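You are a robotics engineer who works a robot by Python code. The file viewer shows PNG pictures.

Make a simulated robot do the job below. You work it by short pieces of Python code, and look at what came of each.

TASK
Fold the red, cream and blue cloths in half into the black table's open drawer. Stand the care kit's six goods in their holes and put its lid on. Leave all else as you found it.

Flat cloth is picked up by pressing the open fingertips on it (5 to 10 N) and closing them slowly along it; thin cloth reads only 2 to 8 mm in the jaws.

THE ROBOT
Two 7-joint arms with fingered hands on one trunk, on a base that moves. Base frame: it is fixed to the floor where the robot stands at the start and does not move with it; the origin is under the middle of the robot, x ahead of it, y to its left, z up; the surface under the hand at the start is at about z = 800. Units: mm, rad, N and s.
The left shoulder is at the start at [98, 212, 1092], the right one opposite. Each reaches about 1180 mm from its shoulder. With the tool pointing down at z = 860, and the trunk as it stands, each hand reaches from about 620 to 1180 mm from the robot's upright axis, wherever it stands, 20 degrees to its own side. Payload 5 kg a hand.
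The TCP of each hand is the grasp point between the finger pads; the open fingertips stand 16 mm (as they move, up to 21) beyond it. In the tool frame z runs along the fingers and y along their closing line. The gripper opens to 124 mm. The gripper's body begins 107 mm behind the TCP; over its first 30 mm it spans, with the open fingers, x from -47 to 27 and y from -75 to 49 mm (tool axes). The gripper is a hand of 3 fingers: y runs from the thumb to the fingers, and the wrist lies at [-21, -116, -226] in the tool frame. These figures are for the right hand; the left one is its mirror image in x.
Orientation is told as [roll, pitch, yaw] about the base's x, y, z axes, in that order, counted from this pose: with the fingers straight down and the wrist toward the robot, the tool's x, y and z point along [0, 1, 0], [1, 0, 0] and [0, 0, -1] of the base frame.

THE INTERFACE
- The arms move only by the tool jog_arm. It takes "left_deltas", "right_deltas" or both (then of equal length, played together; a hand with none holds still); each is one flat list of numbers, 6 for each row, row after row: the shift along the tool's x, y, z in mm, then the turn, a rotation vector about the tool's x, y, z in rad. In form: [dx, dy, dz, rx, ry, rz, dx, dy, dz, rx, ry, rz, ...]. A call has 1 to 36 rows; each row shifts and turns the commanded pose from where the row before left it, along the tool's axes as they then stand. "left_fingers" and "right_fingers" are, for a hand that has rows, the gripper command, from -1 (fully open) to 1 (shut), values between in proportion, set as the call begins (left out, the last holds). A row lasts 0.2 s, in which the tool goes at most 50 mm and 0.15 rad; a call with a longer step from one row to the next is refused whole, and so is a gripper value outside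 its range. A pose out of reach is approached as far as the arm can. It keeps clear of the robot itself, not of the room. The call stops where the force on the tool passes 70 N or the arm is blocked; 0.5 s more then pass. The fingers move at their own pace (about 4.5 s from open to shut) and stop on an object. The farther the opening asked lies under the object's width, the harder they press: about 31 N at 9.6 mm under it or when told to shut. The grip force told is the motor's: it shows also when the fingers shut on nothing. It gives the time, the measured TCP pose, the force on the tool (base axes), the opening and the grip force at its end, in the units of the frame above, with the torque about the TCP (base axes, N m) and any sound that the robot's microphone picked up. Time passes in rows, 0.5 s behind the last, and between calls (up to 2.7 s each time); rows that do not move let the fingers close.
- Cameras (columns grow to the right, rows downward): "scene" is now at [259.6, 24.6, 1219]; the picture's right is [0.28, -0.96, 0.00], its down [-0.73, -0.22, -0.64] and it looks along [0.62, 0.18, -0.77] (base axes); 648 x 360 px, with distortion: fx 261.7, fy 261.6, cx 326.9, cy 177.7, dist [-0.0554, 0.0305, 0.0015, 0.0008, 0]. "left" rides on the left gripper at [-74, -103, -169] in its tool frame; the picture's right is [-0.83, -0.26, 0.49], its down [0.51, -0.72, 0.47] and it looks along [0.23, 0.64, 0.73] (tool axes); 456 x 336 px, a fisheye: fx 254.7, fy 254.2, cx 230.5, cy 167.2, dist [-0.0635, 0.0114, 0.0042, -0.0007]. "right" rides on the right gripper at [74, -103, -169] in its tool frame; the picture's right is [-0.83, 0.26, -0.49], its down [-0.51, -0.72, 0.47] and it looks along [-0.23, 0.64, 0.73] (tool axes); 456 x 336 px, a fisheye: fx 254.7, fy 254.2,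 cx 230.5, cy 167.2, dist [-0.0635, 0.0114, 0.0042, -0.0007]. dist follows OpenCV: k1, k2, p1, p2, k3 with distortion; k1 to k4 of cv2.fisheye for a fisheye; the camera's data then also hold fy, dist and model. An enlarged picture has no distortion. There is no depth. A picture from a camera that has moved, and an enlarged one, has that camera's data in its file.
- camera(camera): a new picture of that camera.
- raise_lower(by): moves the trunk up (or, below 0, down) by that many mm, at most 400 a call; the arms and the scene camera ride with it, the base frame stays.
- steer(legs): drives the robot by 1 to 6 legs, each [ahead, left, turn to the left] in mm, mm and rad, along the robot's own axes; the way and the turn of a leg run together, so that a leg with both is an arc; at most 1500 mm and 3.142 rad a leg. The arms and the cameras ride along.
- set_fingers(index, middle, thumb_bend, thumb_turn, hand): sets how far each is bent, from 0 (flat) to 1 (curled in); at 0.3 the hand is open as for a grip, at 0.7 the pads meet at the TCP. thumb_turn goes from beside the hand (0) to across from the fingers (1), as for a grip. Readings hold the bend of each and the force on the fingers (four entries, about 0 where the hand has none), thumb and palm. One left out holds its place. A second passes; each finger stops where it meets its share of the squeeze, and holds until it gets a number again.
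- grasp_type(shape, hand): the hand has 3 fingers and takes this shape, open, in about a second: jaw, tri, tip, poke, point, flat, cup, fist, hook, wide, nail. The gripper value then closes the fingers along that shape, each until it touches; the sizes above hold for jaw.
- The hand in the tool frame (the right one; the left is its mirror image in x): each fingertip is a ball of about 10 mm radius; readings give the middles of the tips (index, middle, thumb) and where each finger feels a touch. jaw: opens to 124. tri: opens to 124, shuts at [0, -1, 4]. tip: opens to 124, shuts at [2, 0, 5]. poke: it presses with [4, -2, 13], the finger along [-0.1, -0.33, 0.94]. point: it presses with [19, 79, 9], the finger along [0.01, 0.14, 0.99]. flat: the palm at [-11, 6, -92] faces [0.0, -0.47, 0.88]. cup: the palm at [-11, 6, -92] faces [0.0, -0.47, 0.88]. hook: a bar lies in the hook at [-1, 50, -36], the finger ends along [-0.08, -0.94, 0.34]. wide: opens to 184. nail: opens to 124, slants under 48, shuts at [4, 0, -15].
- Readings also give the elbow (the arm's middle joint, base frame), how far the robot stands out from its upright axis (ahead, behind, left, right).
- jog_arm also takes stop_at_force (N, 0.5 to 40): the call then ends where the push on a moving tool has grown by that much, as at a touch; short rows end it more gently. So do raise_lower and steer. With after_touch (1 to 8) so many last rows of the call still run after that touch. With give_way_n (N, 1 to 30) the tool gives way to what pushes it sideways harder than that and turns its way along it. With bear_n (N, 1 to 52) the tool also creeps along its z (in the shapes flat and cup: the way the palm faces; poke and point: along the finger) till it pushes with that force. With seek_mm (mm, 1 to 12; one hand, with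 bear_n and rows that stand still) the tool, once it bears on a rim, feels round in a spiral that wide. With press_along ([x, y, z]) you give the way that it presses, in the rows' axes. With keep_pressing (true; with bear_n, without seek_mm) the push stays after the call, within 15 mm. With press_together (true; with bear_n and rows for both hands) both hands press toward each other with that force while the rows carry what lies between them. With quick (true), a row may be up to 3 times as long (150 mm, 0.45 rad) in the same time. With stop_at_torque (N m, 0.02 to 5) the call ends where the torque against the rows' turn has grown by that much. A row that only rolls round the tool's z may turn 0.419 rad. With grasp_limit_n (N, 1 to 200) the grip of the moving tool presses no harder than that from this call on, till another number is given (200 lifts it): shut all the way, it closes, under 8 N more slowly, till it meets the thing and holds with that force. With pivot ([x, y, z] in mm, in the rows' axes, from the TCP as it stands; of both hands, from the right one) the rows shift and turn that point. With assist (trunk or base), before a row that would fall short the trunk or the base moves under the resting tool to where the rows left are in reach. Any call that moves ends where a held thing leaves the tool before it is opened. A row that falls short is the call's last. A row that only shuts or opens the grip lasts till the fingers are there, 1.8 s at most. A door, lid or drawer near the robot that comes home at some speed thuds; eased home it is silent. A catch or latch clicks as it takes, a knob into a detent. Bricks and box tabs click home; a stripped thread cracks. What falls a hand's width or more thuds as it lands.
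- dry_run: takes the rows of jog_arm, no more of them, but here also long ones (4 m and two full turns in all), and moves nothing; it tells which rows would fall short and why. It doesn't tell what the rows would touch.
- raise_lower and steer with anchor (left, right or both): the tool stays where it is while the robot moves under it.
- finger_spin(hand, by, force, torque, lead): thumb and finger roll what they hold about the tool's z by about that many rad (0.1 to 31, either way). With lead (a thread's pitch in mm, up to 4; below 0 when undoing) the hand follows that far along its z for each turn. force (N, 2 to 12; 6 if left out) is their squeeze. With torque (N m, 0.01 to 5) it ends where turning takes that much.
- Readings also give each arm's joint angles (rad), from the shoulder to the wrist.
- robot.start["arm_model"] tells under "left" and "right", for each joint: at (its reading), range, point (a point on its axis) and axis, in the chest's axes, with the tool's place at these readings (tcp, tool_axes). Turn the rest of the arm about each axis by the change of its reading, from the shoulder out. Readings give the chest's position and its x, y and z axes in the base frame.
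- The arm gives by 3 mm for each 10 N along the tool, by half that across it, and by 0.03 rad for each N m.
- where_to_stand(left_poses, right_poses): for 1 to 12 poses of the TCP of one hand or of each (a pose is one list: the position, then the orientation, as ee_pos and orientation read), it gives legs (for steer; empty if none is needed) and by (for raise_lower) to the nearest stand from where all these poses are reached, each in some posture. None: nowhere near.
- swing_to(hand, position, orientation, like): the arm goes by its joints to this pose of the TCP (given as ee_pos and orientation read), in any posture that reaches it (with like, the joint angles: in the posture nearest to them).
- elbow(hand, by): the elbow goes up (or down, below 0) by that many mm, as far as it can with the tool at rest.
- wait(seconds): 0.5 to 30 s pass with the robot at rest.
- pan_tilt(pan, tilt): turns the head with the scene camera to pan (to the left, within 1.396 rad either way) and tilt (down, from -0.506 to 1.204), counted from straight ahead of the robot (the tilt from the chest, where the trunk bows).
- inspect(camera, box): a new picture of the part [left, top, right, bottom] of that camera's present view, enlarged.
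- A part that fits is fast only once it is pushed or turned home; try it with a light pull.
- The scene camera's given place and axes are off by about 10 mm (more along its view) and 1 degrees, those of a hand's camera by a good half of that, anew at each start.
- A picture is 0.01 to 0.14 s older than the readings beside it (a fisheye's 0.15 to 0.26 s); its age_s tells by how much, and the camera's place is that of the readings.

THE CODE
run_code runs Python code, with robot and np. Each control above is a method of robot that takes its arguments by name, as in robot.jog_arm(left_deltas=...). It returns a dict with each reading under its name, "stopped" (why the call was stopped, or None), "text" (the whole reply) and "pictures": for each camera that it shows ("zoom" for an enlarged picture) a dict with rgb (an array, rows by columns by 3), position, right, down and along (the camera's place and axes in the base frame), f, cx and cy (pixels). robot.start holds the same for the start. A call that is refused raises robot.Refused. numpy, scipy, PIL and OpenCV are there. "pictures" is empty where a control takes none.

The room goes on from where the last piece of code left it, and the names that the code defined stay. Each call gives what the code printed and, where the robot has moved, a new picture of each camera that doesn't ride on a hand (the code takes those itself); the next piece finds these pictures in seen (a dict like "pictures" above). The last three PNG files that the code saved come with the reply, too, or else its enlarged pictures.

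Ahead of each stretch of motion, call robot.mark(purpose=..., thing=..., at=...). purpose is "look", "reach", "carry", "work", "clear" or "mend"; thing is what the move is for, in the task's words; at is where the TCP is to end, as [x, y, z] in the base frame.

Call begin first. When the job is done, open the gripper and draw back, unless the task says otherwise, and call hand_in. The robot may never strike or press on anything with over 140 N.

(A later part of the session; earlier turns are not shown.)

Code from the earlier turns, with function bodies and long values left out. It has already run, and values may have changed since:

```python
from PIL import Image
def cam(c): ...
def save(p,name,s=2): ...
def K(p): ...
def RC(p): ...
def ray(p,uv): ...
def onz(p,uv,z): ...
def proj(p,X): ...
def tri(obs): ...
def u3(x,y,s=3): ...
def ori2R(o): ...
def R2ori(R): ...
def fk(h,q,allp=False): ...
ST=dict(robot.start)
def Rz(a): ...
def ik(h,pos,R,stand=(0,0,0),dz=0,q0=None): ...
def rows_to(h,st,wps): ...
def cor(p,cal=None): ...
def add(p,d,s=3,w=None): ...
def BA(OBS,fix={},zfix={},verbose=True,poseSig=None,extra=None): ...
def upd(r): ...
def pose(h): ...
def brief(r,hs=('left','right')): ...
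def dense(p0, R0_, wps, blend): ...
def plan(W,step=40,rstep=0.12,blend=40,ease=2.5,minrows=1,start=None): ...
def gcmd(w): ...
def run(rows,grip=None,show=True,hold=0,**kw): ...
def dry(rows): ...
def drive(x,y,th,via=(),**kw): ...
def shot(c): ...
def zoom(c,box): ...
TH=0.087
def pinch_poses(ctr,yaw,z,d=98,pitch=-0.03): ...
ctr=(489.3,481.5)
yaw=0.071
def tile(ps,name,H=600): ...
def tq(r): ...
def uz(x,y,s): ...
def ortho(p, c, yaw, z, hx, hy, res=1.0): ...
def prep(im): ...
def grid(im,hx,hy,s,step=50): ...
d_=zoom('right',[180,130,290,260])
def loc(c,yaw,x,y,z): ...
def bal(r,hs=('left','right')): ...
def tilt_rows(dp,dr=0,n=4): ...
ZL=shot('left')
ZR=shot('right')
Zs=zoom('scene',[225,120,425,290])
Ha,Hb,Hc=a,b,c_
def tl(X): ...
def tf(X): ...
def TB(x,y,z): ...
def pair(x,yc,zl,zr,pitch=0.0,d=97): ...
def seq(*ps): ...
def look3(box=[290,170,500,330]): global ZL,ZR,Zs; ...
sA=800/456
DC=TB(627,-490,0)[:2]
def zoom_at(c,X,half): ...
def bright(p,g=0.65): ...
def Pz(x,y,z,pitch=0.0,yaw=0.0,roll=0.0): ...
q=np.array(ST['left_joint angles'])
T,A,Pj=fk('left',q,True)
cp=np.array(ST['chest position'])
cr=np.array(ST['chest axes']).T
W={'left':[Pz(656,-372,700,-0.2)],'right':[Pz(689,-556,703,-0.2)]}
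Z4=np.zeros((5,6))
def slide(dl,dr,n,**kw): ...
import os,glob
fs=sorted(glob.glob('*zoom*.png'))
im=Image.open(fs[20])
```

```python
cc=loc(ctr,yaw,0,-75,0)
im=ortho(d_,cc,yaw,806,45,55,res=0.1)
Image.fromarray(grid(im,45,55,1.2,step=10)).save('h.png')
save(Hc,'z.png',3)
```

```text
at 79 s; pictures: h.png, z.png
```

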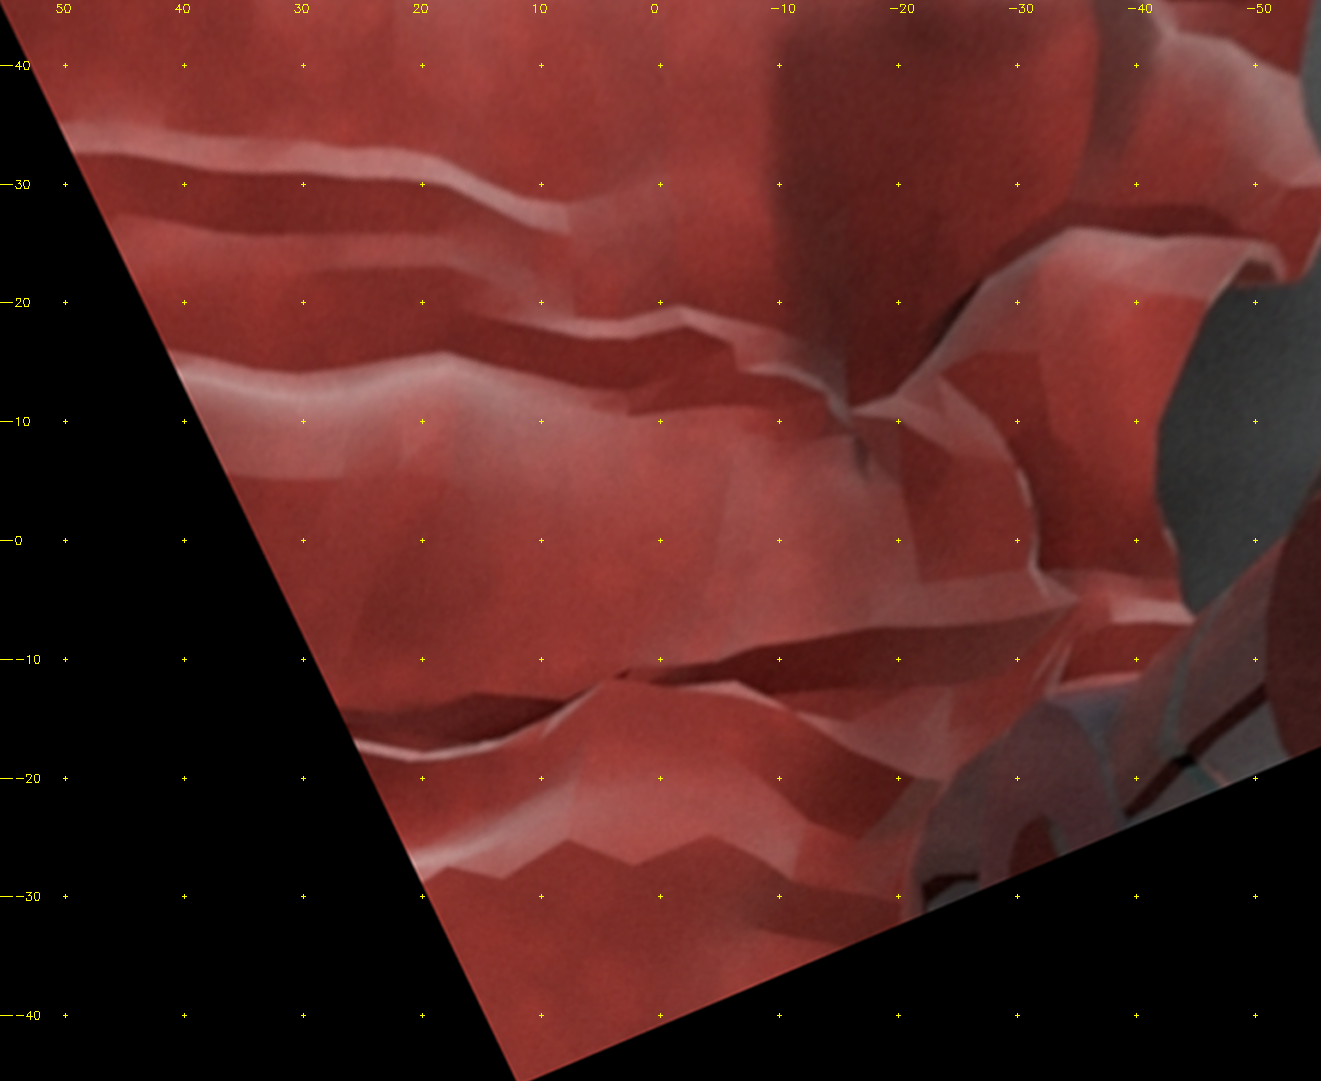

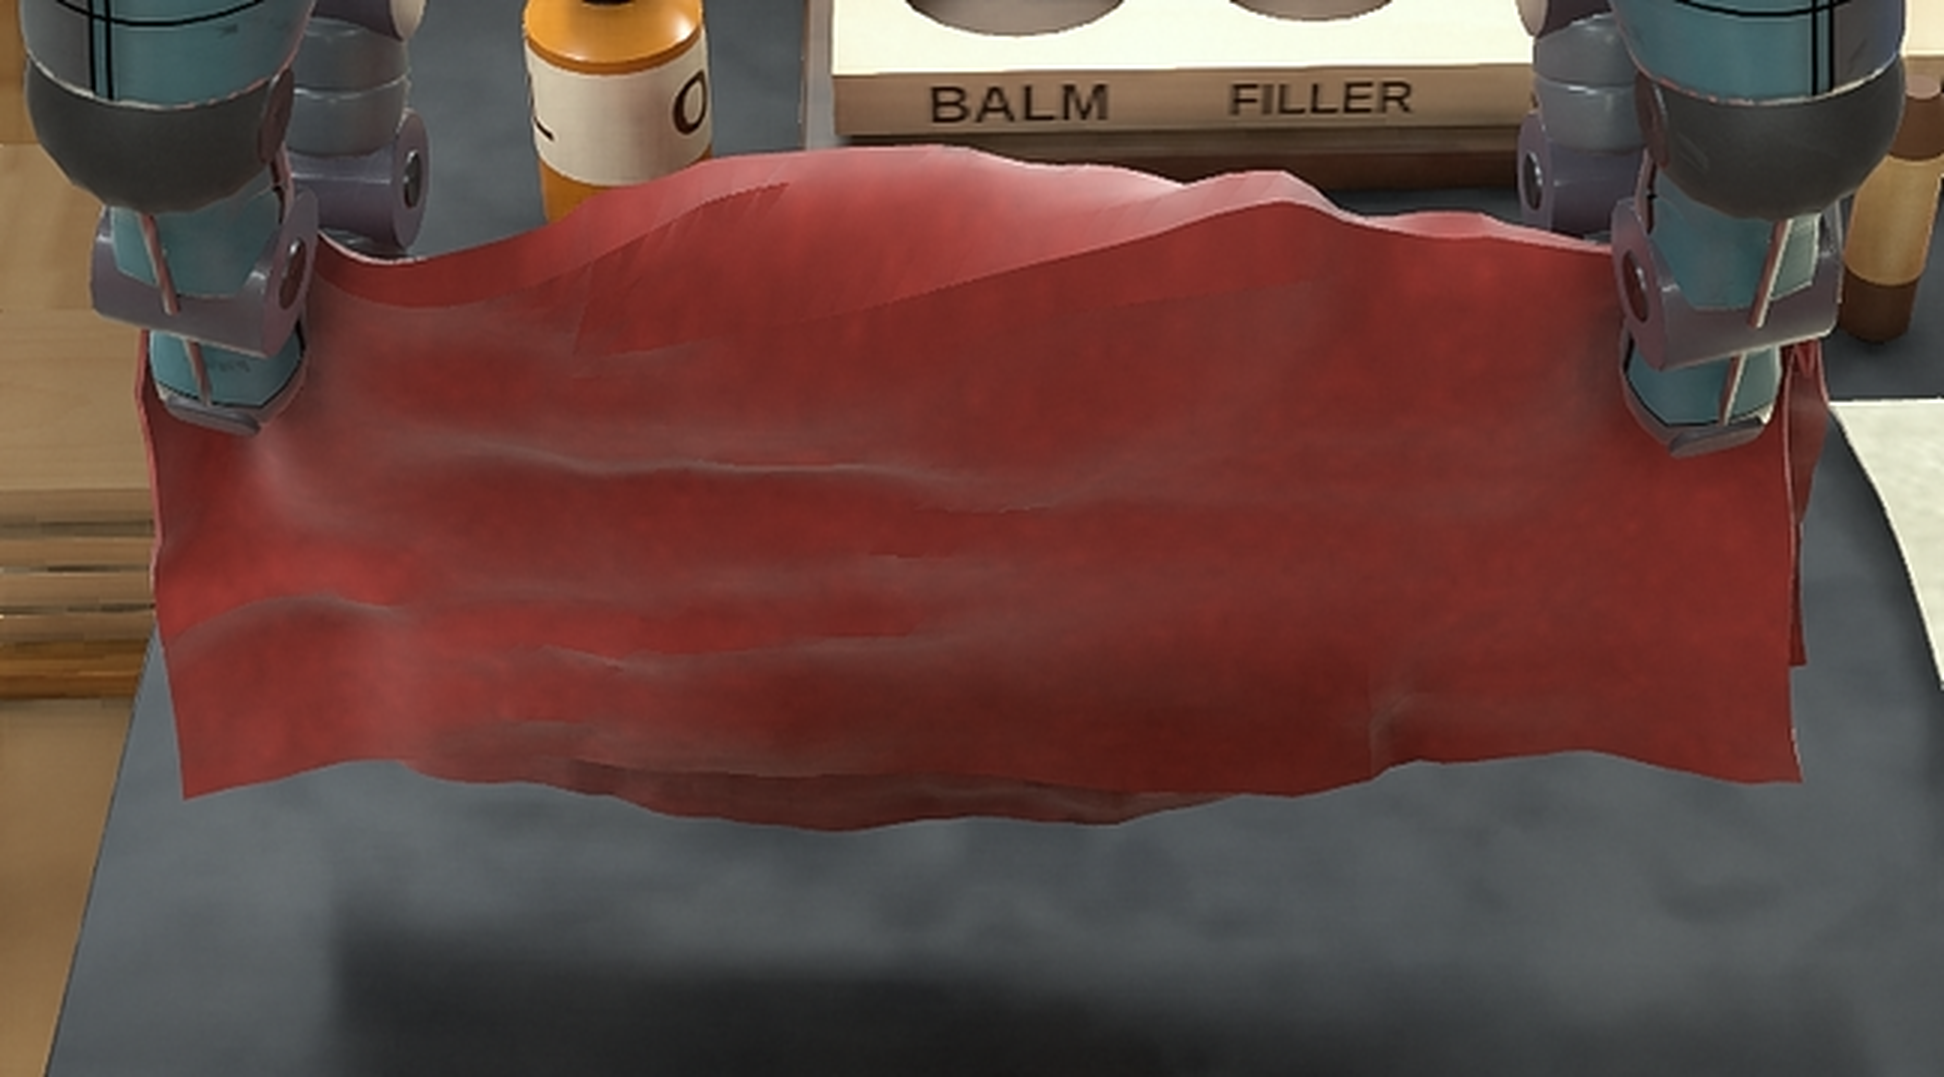

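```python
robot.mark(purpose="mend",thing="red cloth",at=[float(x) for x in TB(630,-372,695)])
def shift(d,n=1,pre=None,**kw):
    rows={}
    for h,v in d.items():
        R=pose(h)[1]; rw=np.tile(np.r_[R.T@TB(*v)/n,0,0,0],(n,1))
        if pre: rw=np.vstack([np.r_[R.T@TB(*pre[h]),0,0,0],rw])
        rows[h]=rw
    return run(rows,**kw)
def hems():
    global ZL,ZR,Zs
    ZL=zoom('left',[190,50,456,320]);ZR=zoom('right',[0,50,266,320]);Zs=zoom('scene',[300,190,450,275])
    c=TB(620,-470,0)[:2]
    return np.hstack([grid(bright({'rgb':ortho(p,c,TH,674,110,150,res=0.5)}),110,150,1.1,step=20) for p in (ZR,Zs,ZL)])
h0=hems()
r=shift({'left':(0,0,2.4),'right':(0,0,2.6)},hold=3)
print(r.get('left_mean force'),r.get('right_mean force'))
```

```text
t 80.5 stopped None base [-36.5, -361.6, 0.095]
  left [672.5, -314.9, 694.9] [-0.003, -0.204, 0.087] F [-0.3, 0.3, 2.5] w 38.9 g 0.0 ff [0.1, 0.0, 0.0, 0.0, 0.0, 0.0] tips [[-8.0, 29.6, 4.7], [15.5, 30.2, 4.3], [-0.1, -32.0, 4.1]]
  right [713.9, -497.4, 696.9] [0.001, -0.2, 0.088] F [0.4, 0.2, 0.7] w 39.6 g 0.0 ff [0.0, 0.0, 0.1, 0.0, 0.0, 0.1] tips [[8.9, 28.8, 4.9], [-14.7, 29.8, 4.7], [-0.6, -29.3, 3.3]]
  > left joints allow a turn about the tool's z of: [1.396, -0.698]
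  > right joints allow a turn about the tool's z of: [1.745, -4.189]
[0.12, 0.21, 2.1] [0.2, 0.2, 0.83]
at 81 s; pictures: scene, 177_zoom.png, 178_zoom.png, 179_zoom.png
```

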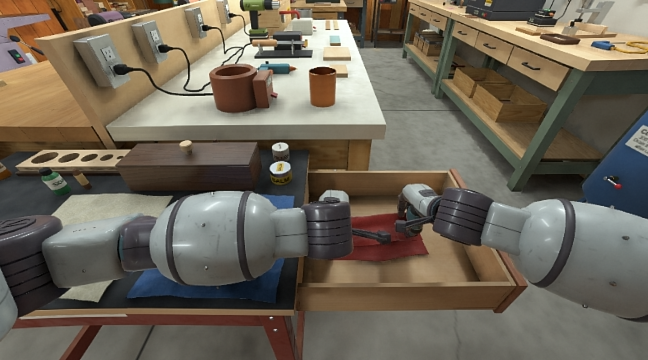

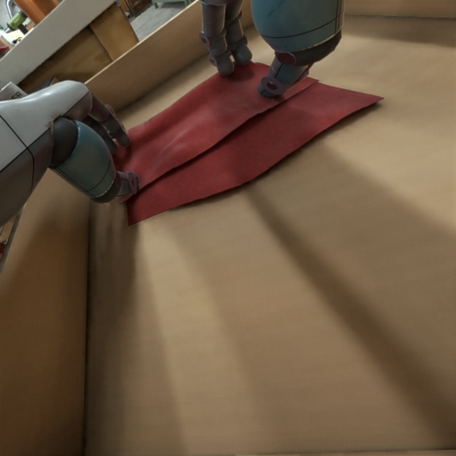

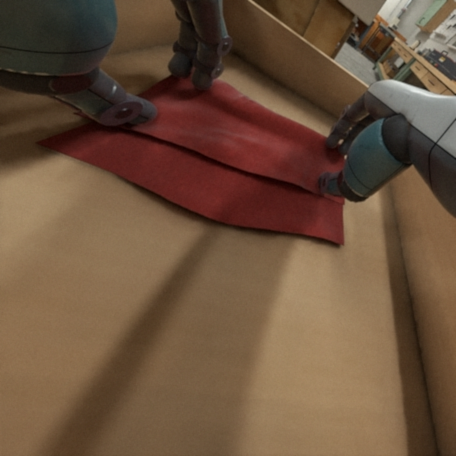

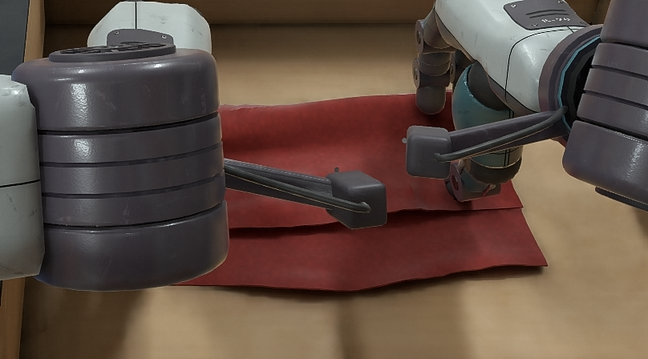

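```python
r=shift({'left':(-9,0,0),'right':(-11,0,0)},n=3,pre={'left':(0,0,0.9),'right':(0,0,0.2)},hold=2)
print(r.get('left_mean force'),r.get('right_mean force'))
h1=hems(); Image.fromarray(np.vstack([h0,h1])).save('h.png')
```

```text
t 81.9 stopped None base [-36.5, -361.6, 0.095]
  left [663.9, -315.5, 694.9] [-0.003, -0.206, 0.087] F [0.2, 0.2, 0.3] w 40.7 g 0.0 ff [0.0, 0.1, 0.1, 0.0, 0.0, 0.0] tips [[-8.0, 29.6, 4.7], [15.5, 30.2, 4.3], [-0.5, -29.6, 2.7]]
  right [703.3, -498.0, 697.5] [0.001, -0.199, 0.089] F [1.0, 0.3, 2.5] w 39.2 g 0.1 ff [0.0, 0.0, 0.1, 0.0, 0.0, 0.1] tips [[8.9, 28.8, 4.9], [-14.7, 29.8, 4.7], [-0.6, -31.1, 4.3]]
  > left joints allow a turn about the tool's z of: [1.396, -0.698]
  > right joints allow a turn about the tool's z of: [1.745, -4.189]
[-0.17, 0.2, 0.33] [0.97, 0.17, 2.97]
at 82 s; pictures: scene, h.png
```

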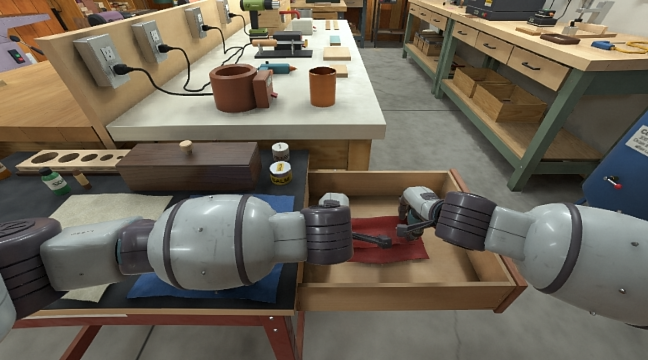

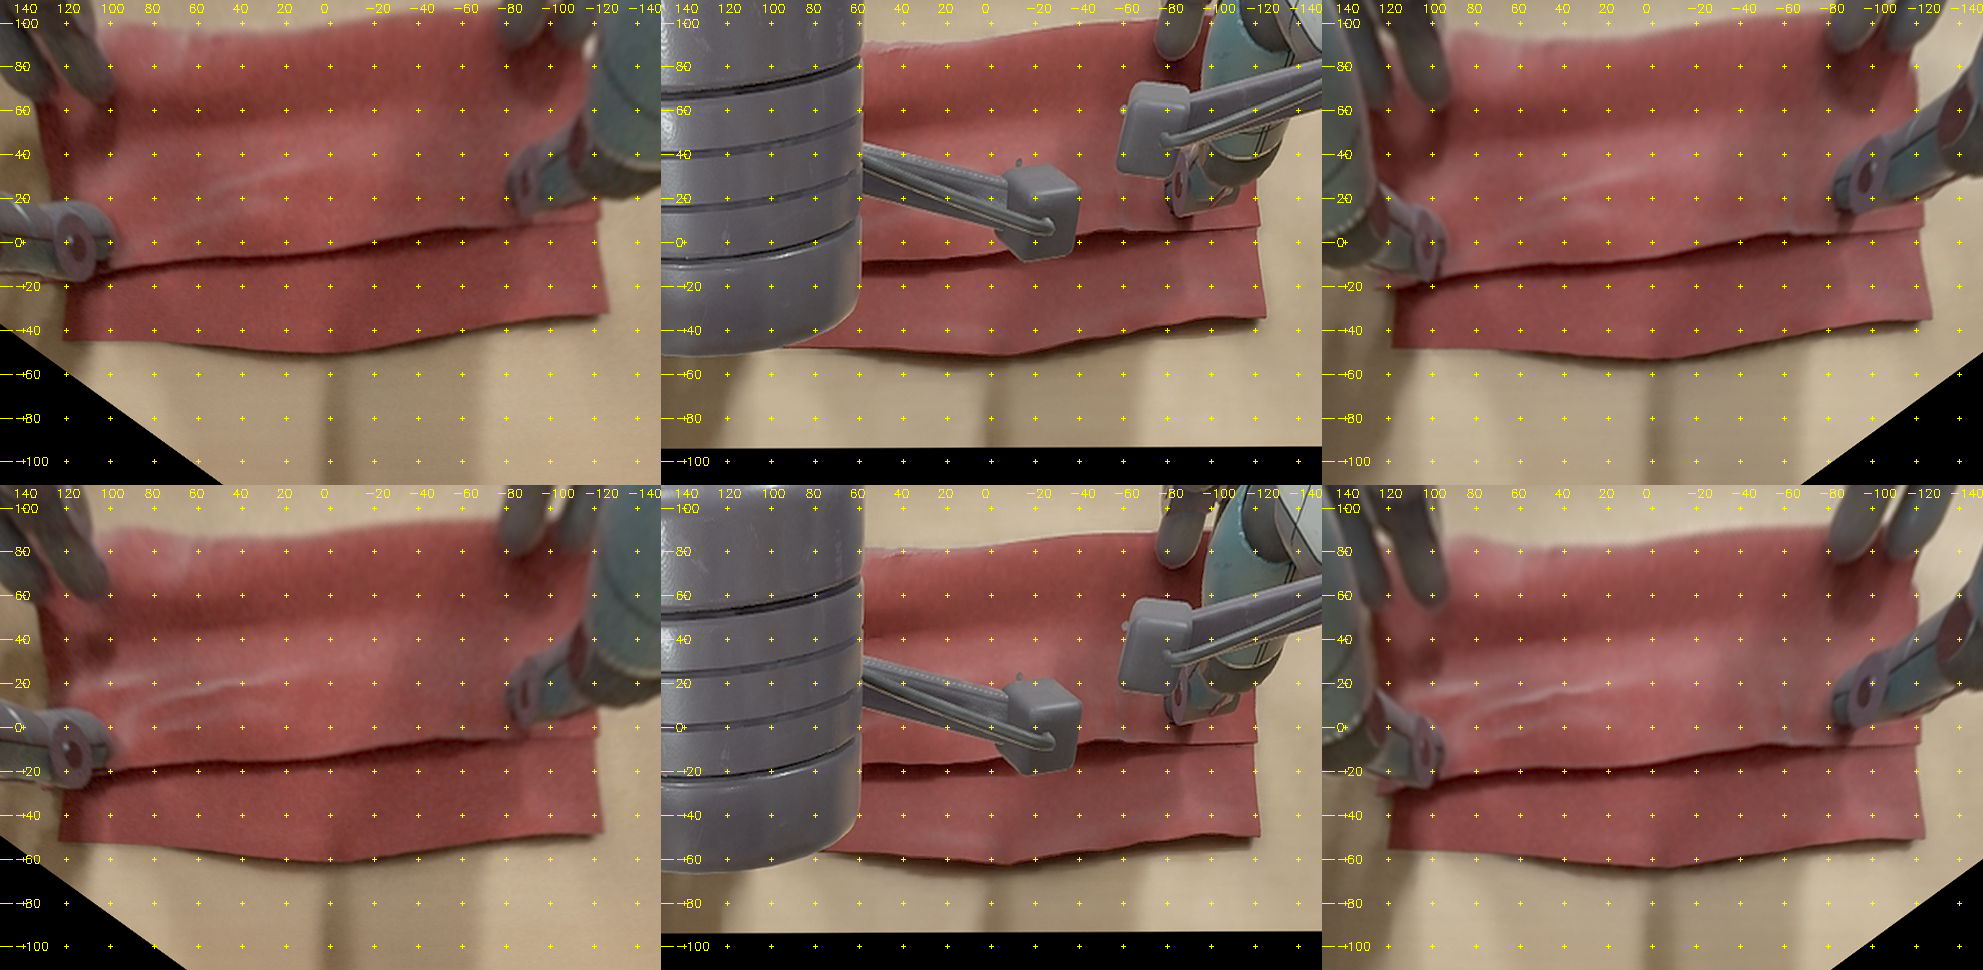

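```python
robot.mark(purpose="clear",thing="red cloth",at=[float(x) for x in TB(700,-372,790)])
W={'left':[(pose('left')[0]+[0,0,25],pose('left')[1]),Pz(700,-372,790)],'right':[(pose('right')[0]+[0,0,25],pose('right')[1]),Pz(700,-568,790)]}
r=run(plan(W,step=20,blend=15,ease=2),grip={'left':gcmd(92),'right':gcmd(92)})
c0=TB(630,-470,675)
ZL=zoom_at('left',c0,105);ZR=zoom_at('right',c0,105);Zs=zoom('scene',[305,195,445,275])
tile([bright(ZL),bright(ZR)],'a.png',912); save({'rgb':bright(Zs)},'z.png',2)
c=TB(620,-470,0)[:2]
Image.fromarray(np.hstack([grid(bright({'rgb':ortho(p,c,TH,671,110,150,res=0.5)}),110,150,1.1,step=20) for p in (ZR,Zs,ZL)])).save('h.png')
```

```text
t 84.3 stopped None base [-36.5, -361.6, 0.095]
  left [730.0, -310.5, 790.4] [0.002, 0.004, 0.087] F [-0.2, 0.0, -0.1] w 90.3 g 0.1 ff [0.0, 0.0, 0.0, 0.0, 0.0, 0.0] tips [[-7.8, 54.1, 4.6], [16.3, 55.3, 4.6], [0.3, -57.0, 3.6]]
  right [746.5, -506.0, 788.5] [0.0, -0.003, 0.089] F [0.0, 0.0, -0.3] w 93.2 g 0.1 ff [0.0, 0.1, 0.0, 0.0, 0.0, 0.0] tips [[8.2, 56.2, 4.9], [-16.0, 56.4, 4.9], [0.0, -57.5, 4.0]]
  > left joints allow a turn about the tool's z of: [4.014, -1.745]
  > right joints allow a turn about the tool's z of: [2.094, -3.84]
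at 84 s; pictures: scene, a.png, z.png, h.png
```

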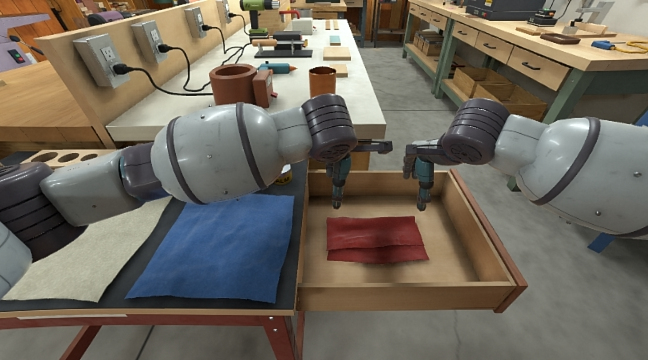

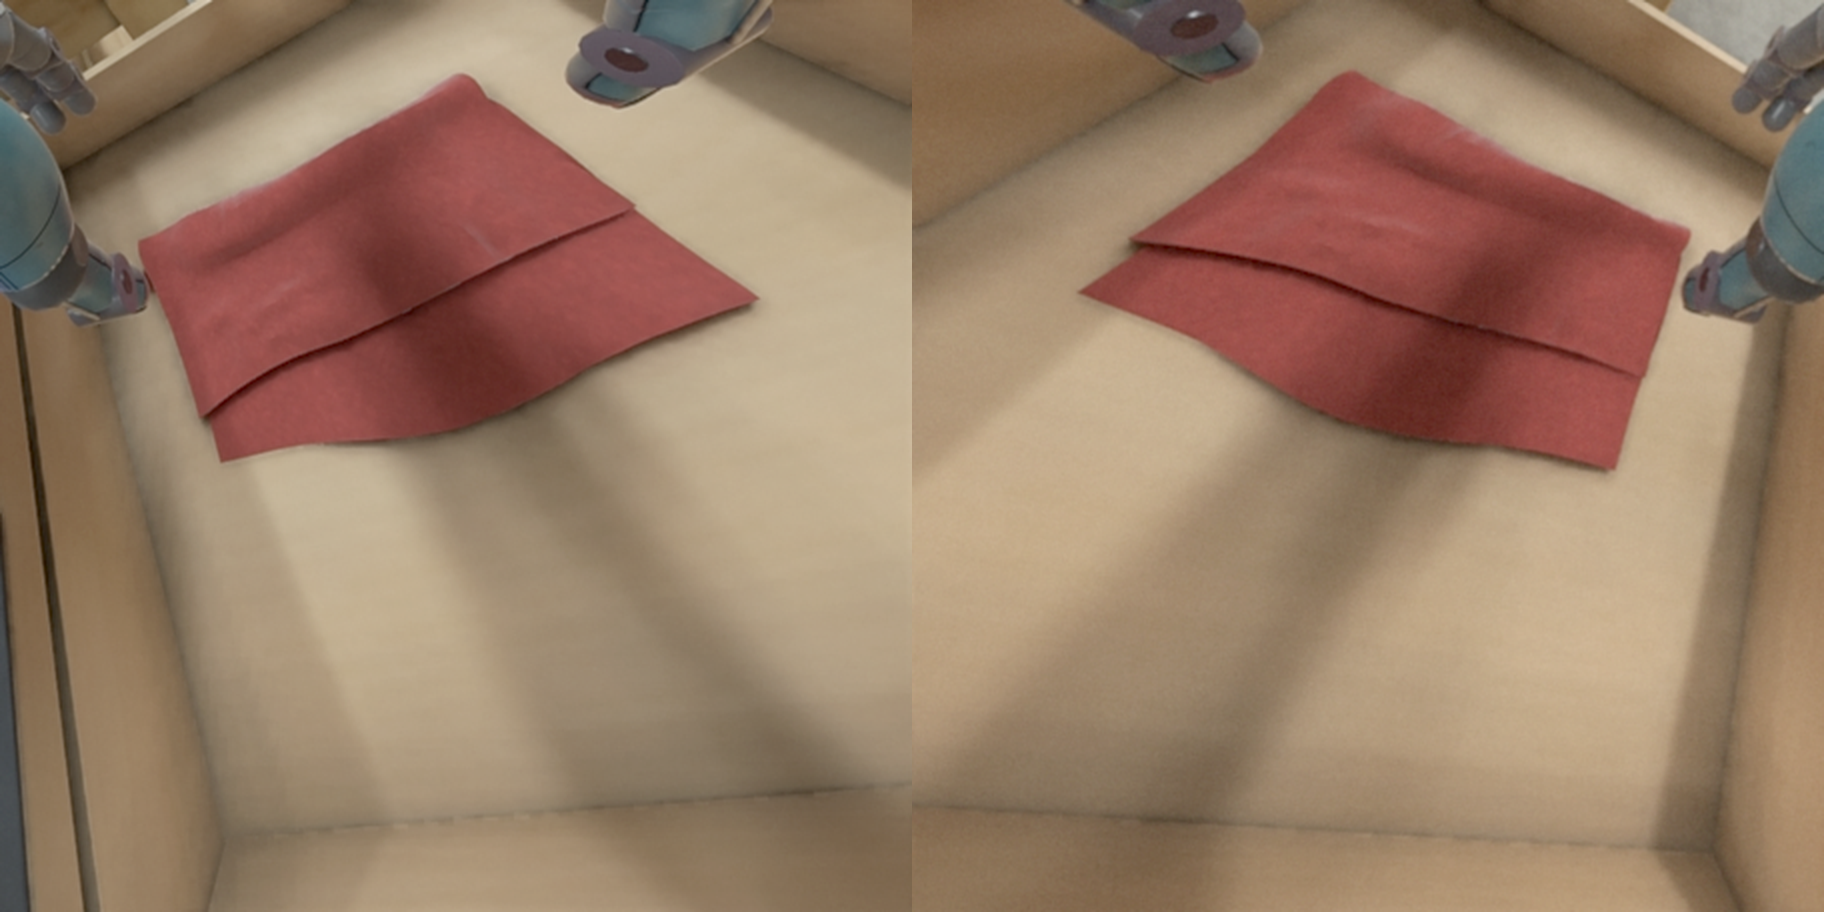

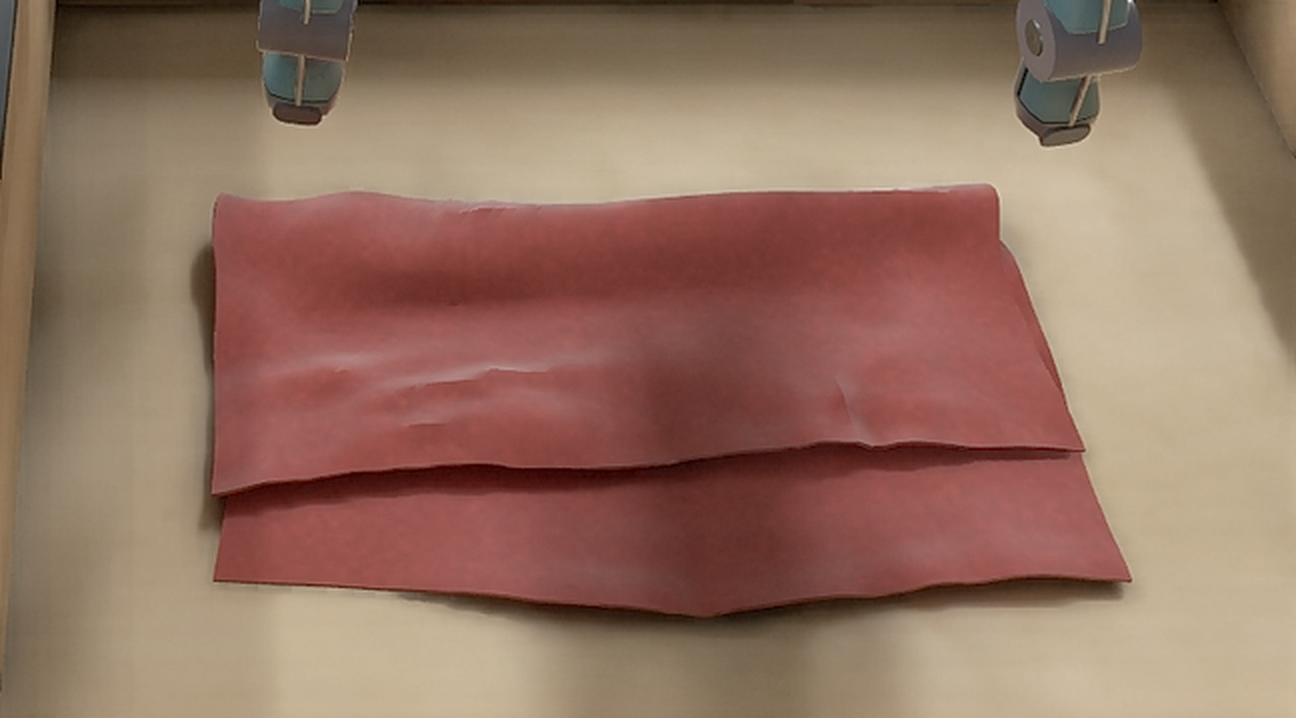

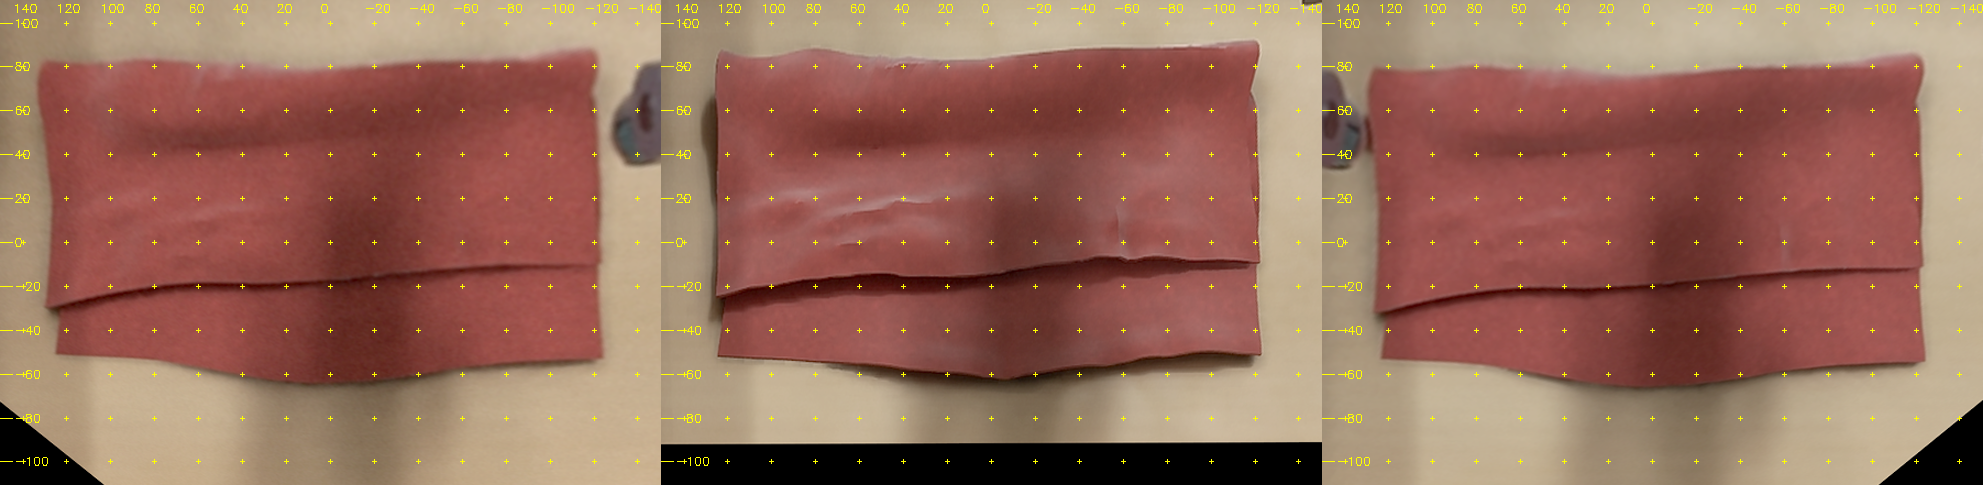

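```python
robot.mark(purpose="mend",thing="red cloth",at=[float(x) for x in TB(606,-485,689)])
W={'left':[Pz(660,-320,860),Pz(610,-262,900),Pz(600,-255,905)],'right':[Pz(660,-535,770),Pz(608,-487,715,-0.03),Pz(606,-485,694,-0.03)]}
rows=plan(W,step=[30,25,10],blend=15,ease=2); dry(rows)
r=run(rows,grip={'right':gcmd(63)},show=False)
r=run({'right':np.zeros((7,6))},bear_n=6); bal(r,('right',)); print(r['right_bend'])
def hems(zp=672):
    global ZL,ZR,Zs
    c0=TB(630,-470,675)
    ZL=zoom_at('left',c0,90);ZR=zoom('right',[60,70,330,336]);Zs=zoom('scene',[305,195,445,275])
    c=TB(620,-470,0)[:2]
    return np.hstack([grid(bright({'rgb':ortho(p,c,TH,zp,110,150,res=0.5)}),110,150,1.1,step=20) for p in (ZR,Zs,ZL)])
h0=hems(); Image.fromarray(h0).save('h.png'); tile([bright(ZL),bright(ZR)],'a.png',800)
```

```text
11 rows: every row is in reach
t 88.5 stopped None base [-36.5, -361.6, 0.095]
  right [645.7, -429.2, 690.5] [0.002, -0.017, 0.085] F [0.2, -0.6, 5.6] w 62.9 g 0.0 ff [0.0, 0.1, 0.0, 0.0, 0.1, 0.0] tips [[8.0, 40.6, 5.0], [-14.8, 40.9, 4.6], [-0.3, -41.8, 4.0]]
  > right joints allow a turn about the tool's z of: [1.571, -4.189]
right Fz 5.6 centre of press y -47 x 2 touch None
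[0.5, 0.5, 0.5, 1.0]
at 89 s; pictures: scene, h.png, a.png
```

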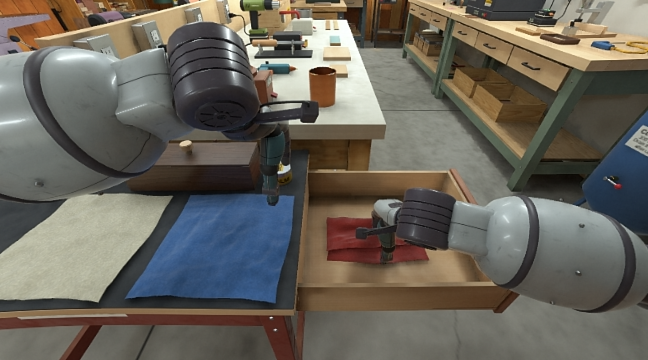

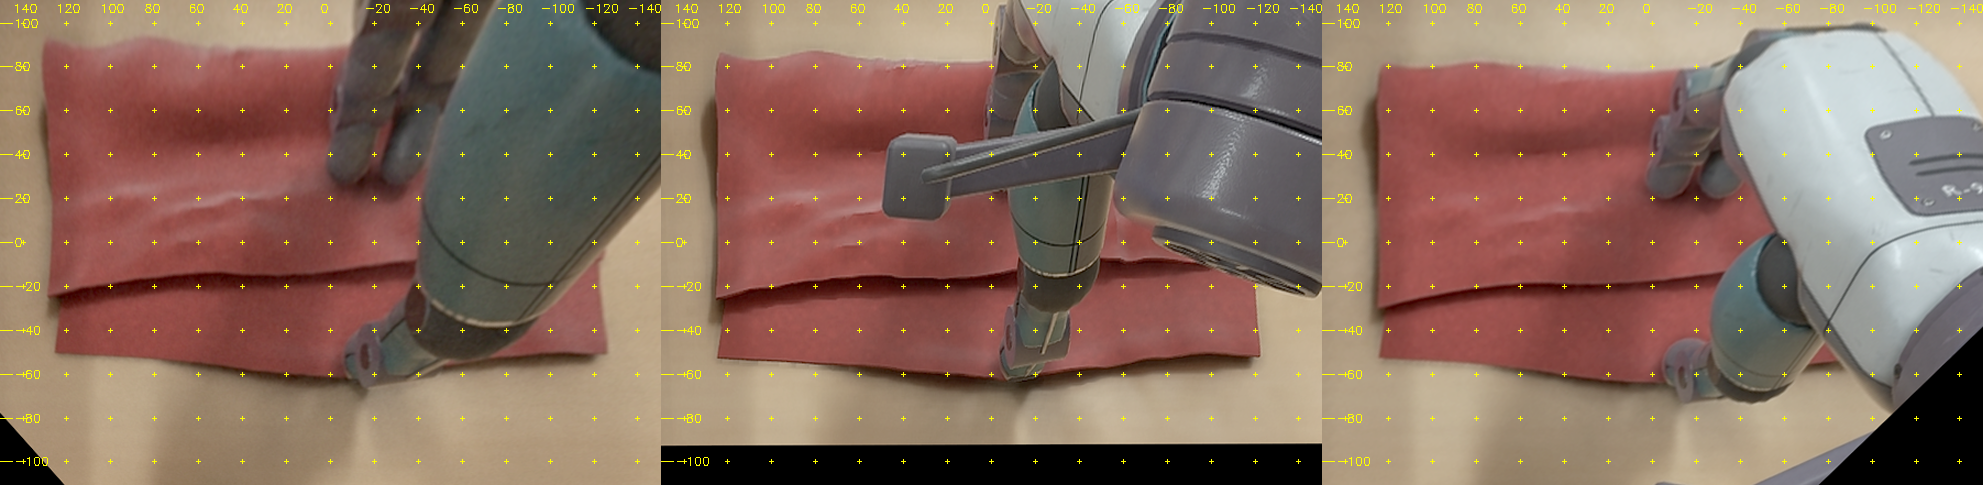

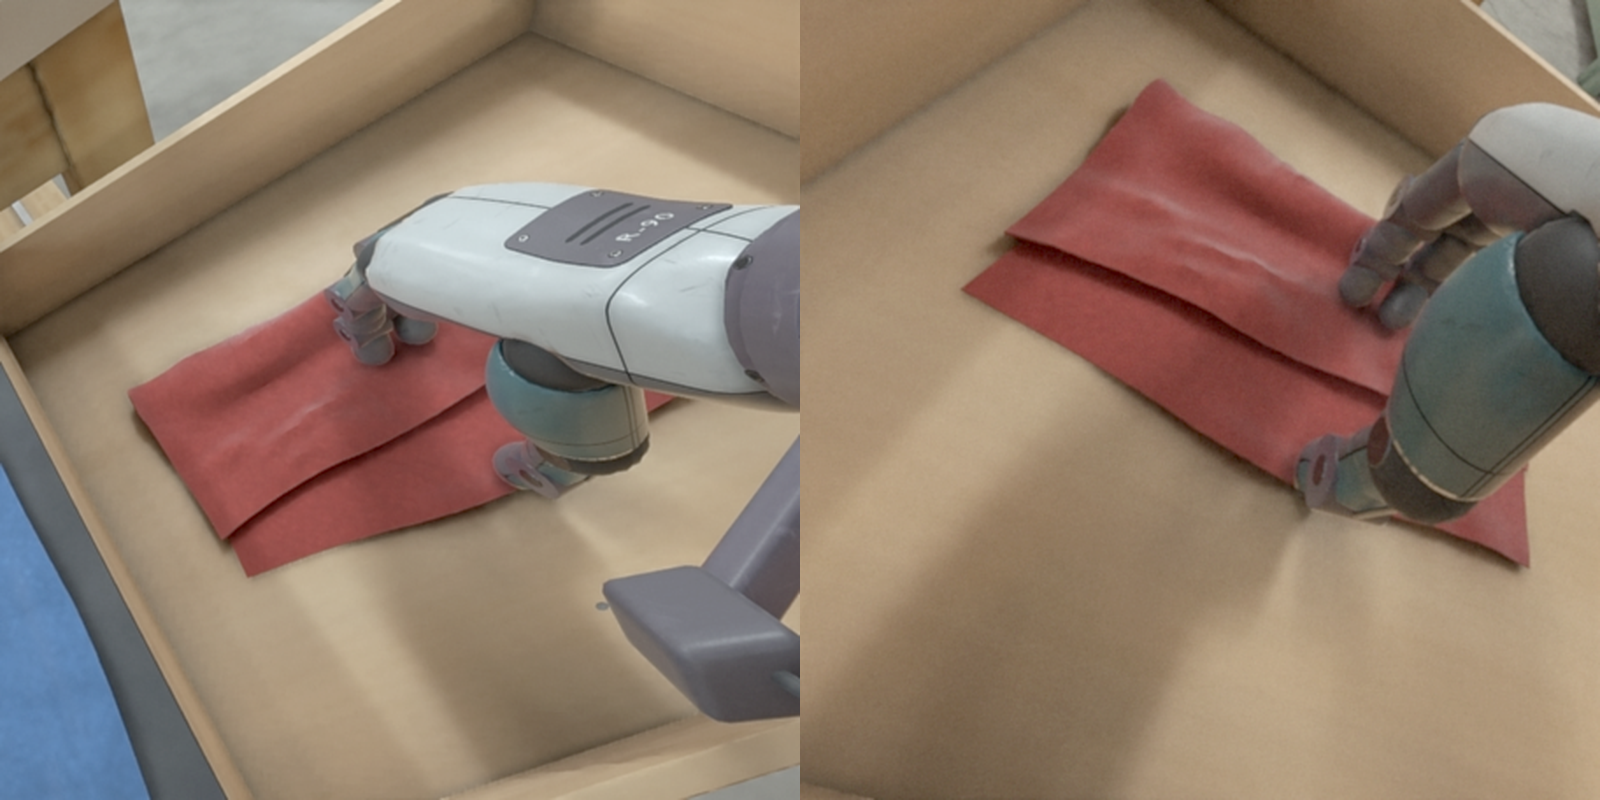

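```python
for k in range(4):
    r=run({'right':tilt_rows(0.006,n=4)},bear_n=6,show=False); y=bal(r,('right',))['right']; print(r['right_orientation'],r['right_ee_pos'])
    if y>-36: break
r=upd(robot.set_fingers(index=0.59,middle=0.59,hand='right')); brief(r,('right',)); bal(r,('right',)); print(r['right_bend'])
h1=hems(); Image.fromarray(np.vstack([h0,h1])).save('h.png'); tile([bright(ZL),bright(ZR)],'a.png',800)
```

```text
right Fz 5.9 centre of press y -46 x 5 touch None
[0.002, -0.017, 0.087] [645.8, -429.4, 690.4]
right Fz 8.6 centre of press y -40 x -0 touch None
[0.003, -0.012, 0.086] [646.0, -429.4, 690.5]
right Fz 6.0 centre of press y -12 x -5 touch None
[0.002, -0.009, 0.086] [646.3, -429.4, 690.1]
t 93.1 stopped None base [-36.5, -361.6, 0.095]
  right [646.6, -429.2, 690.2] [0.002, -0.01, 0.086] F [0.4, -0.2, 5.6] w 55.5 g 0.0 ff [0.1, 0.0, 0.1, 0.1, 0.0, 0.0] tips [[7.5, 28.9, 4.7], [-15.0, 27.1, 5.2], [-0.3, -43.3, 2.4]]
right Fz 5.6 centre of press y -8 x -1 touch None
[0.58, 0.59, 0.52, 1.0]
at 93 s; pictures: scene, h.png, a.png
```

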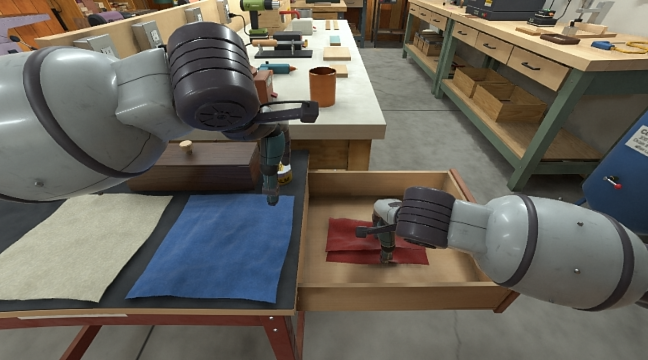

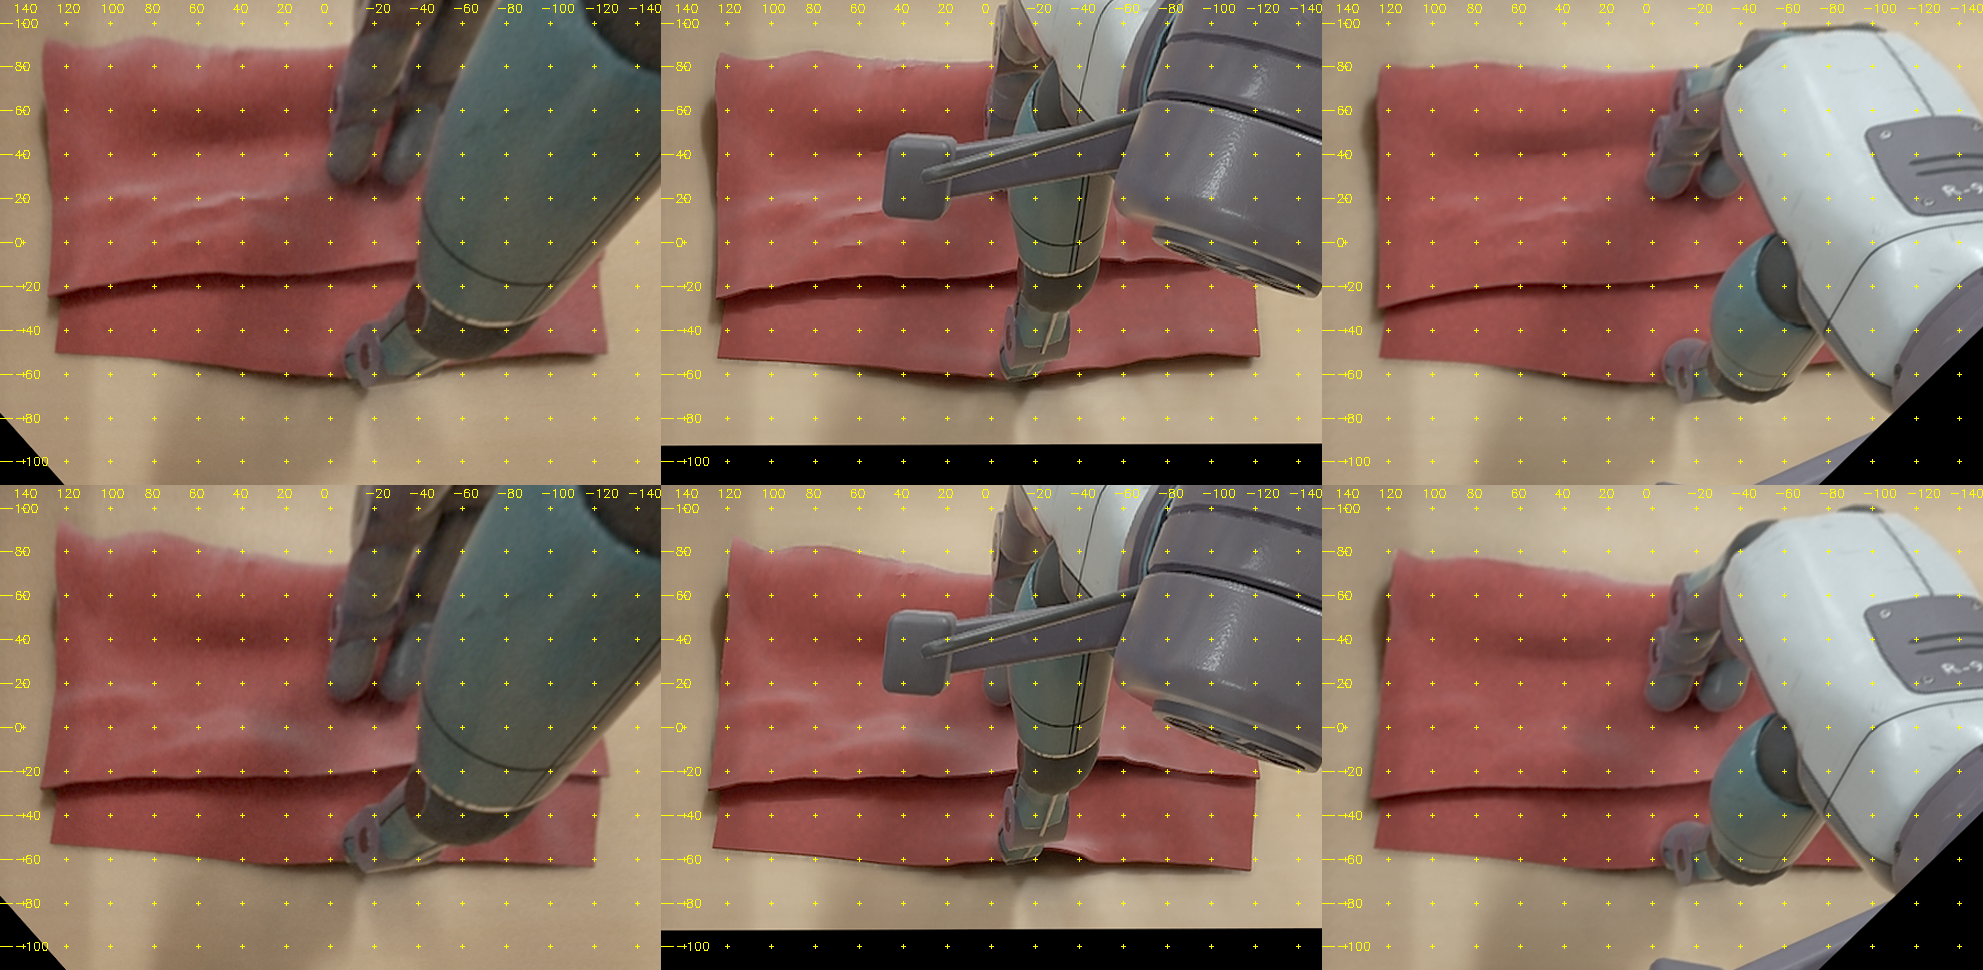

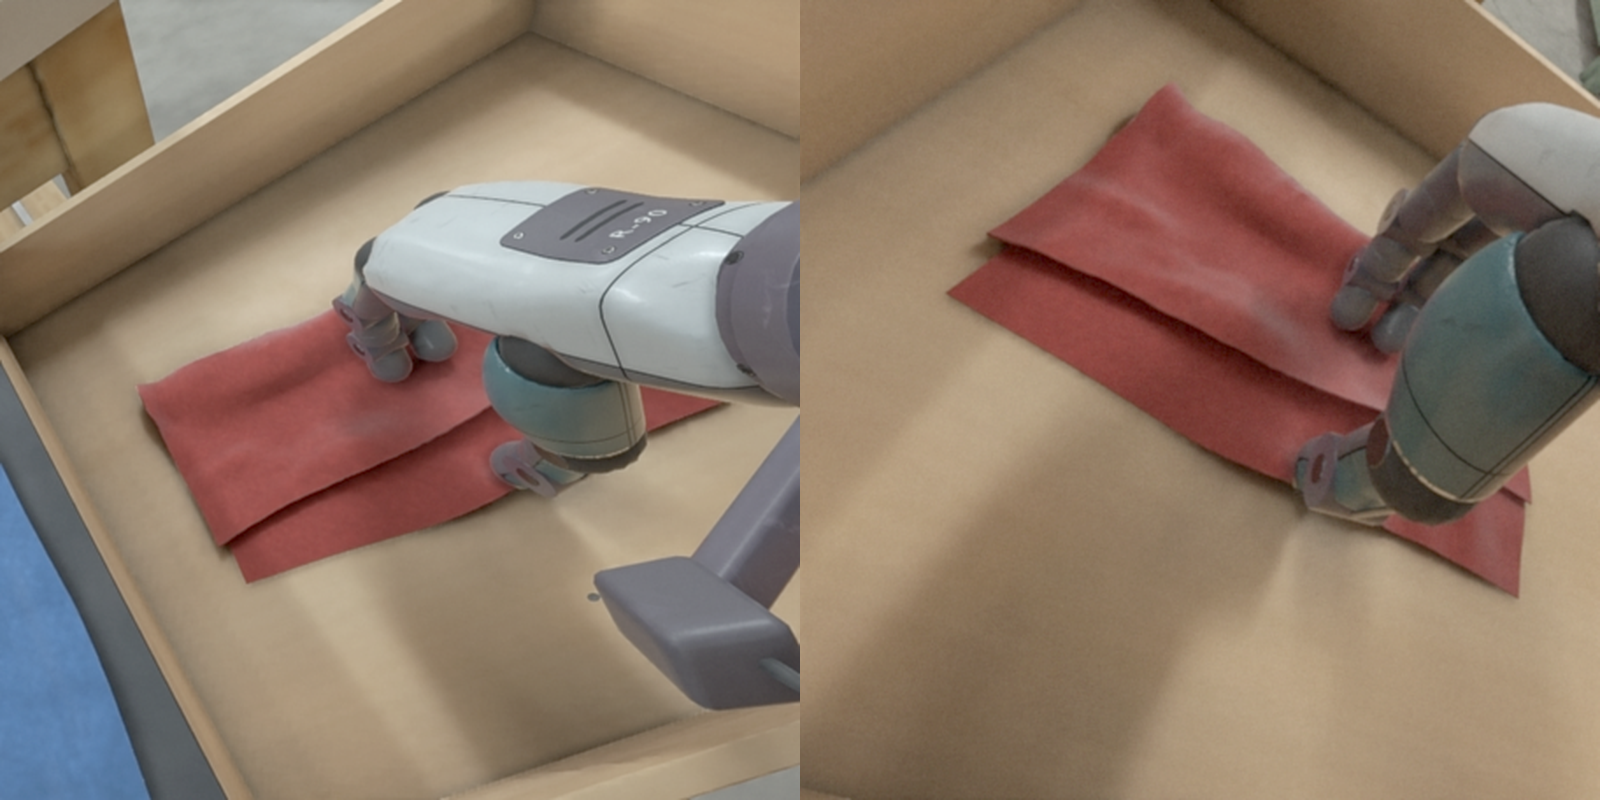

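```python
r=upd(robot.set_fingers(index=0.3,middle=0.3,hand='right')); brief(r,('right',)); bal(r,('right',)); print(r['right_bend'])
h2=hems(); Image.fromarray(np.vstack([h1,h2])).save('h.png'); tile([bright(ZL),bright(ZR)],'a.png',800)
```

```text
t 94.4 stopped None base [-36.4, -361.6, 0.095]
  right [646.2, -429.1, 689.8] [0.002, -0.012, 0.086] F [-0.9, -0.2, 5.1] w 86.2 g 1.0 ff [0.0, 0.0, 0.0, 0.0, 2.2, 0.0] tips [[8.0, 59.3, 6.2], [-15.5, 70.4, 5.3], [-0.3, -43.3, 2.4]]
right Fz 5.1 centre of press y 15 x 7 touch [None, None, [5.8, -46.8, 16.5]]
[0.37, 0.3, 0.49, 1.0]
at 95 s; pictures: scene, h.png, a.png
```

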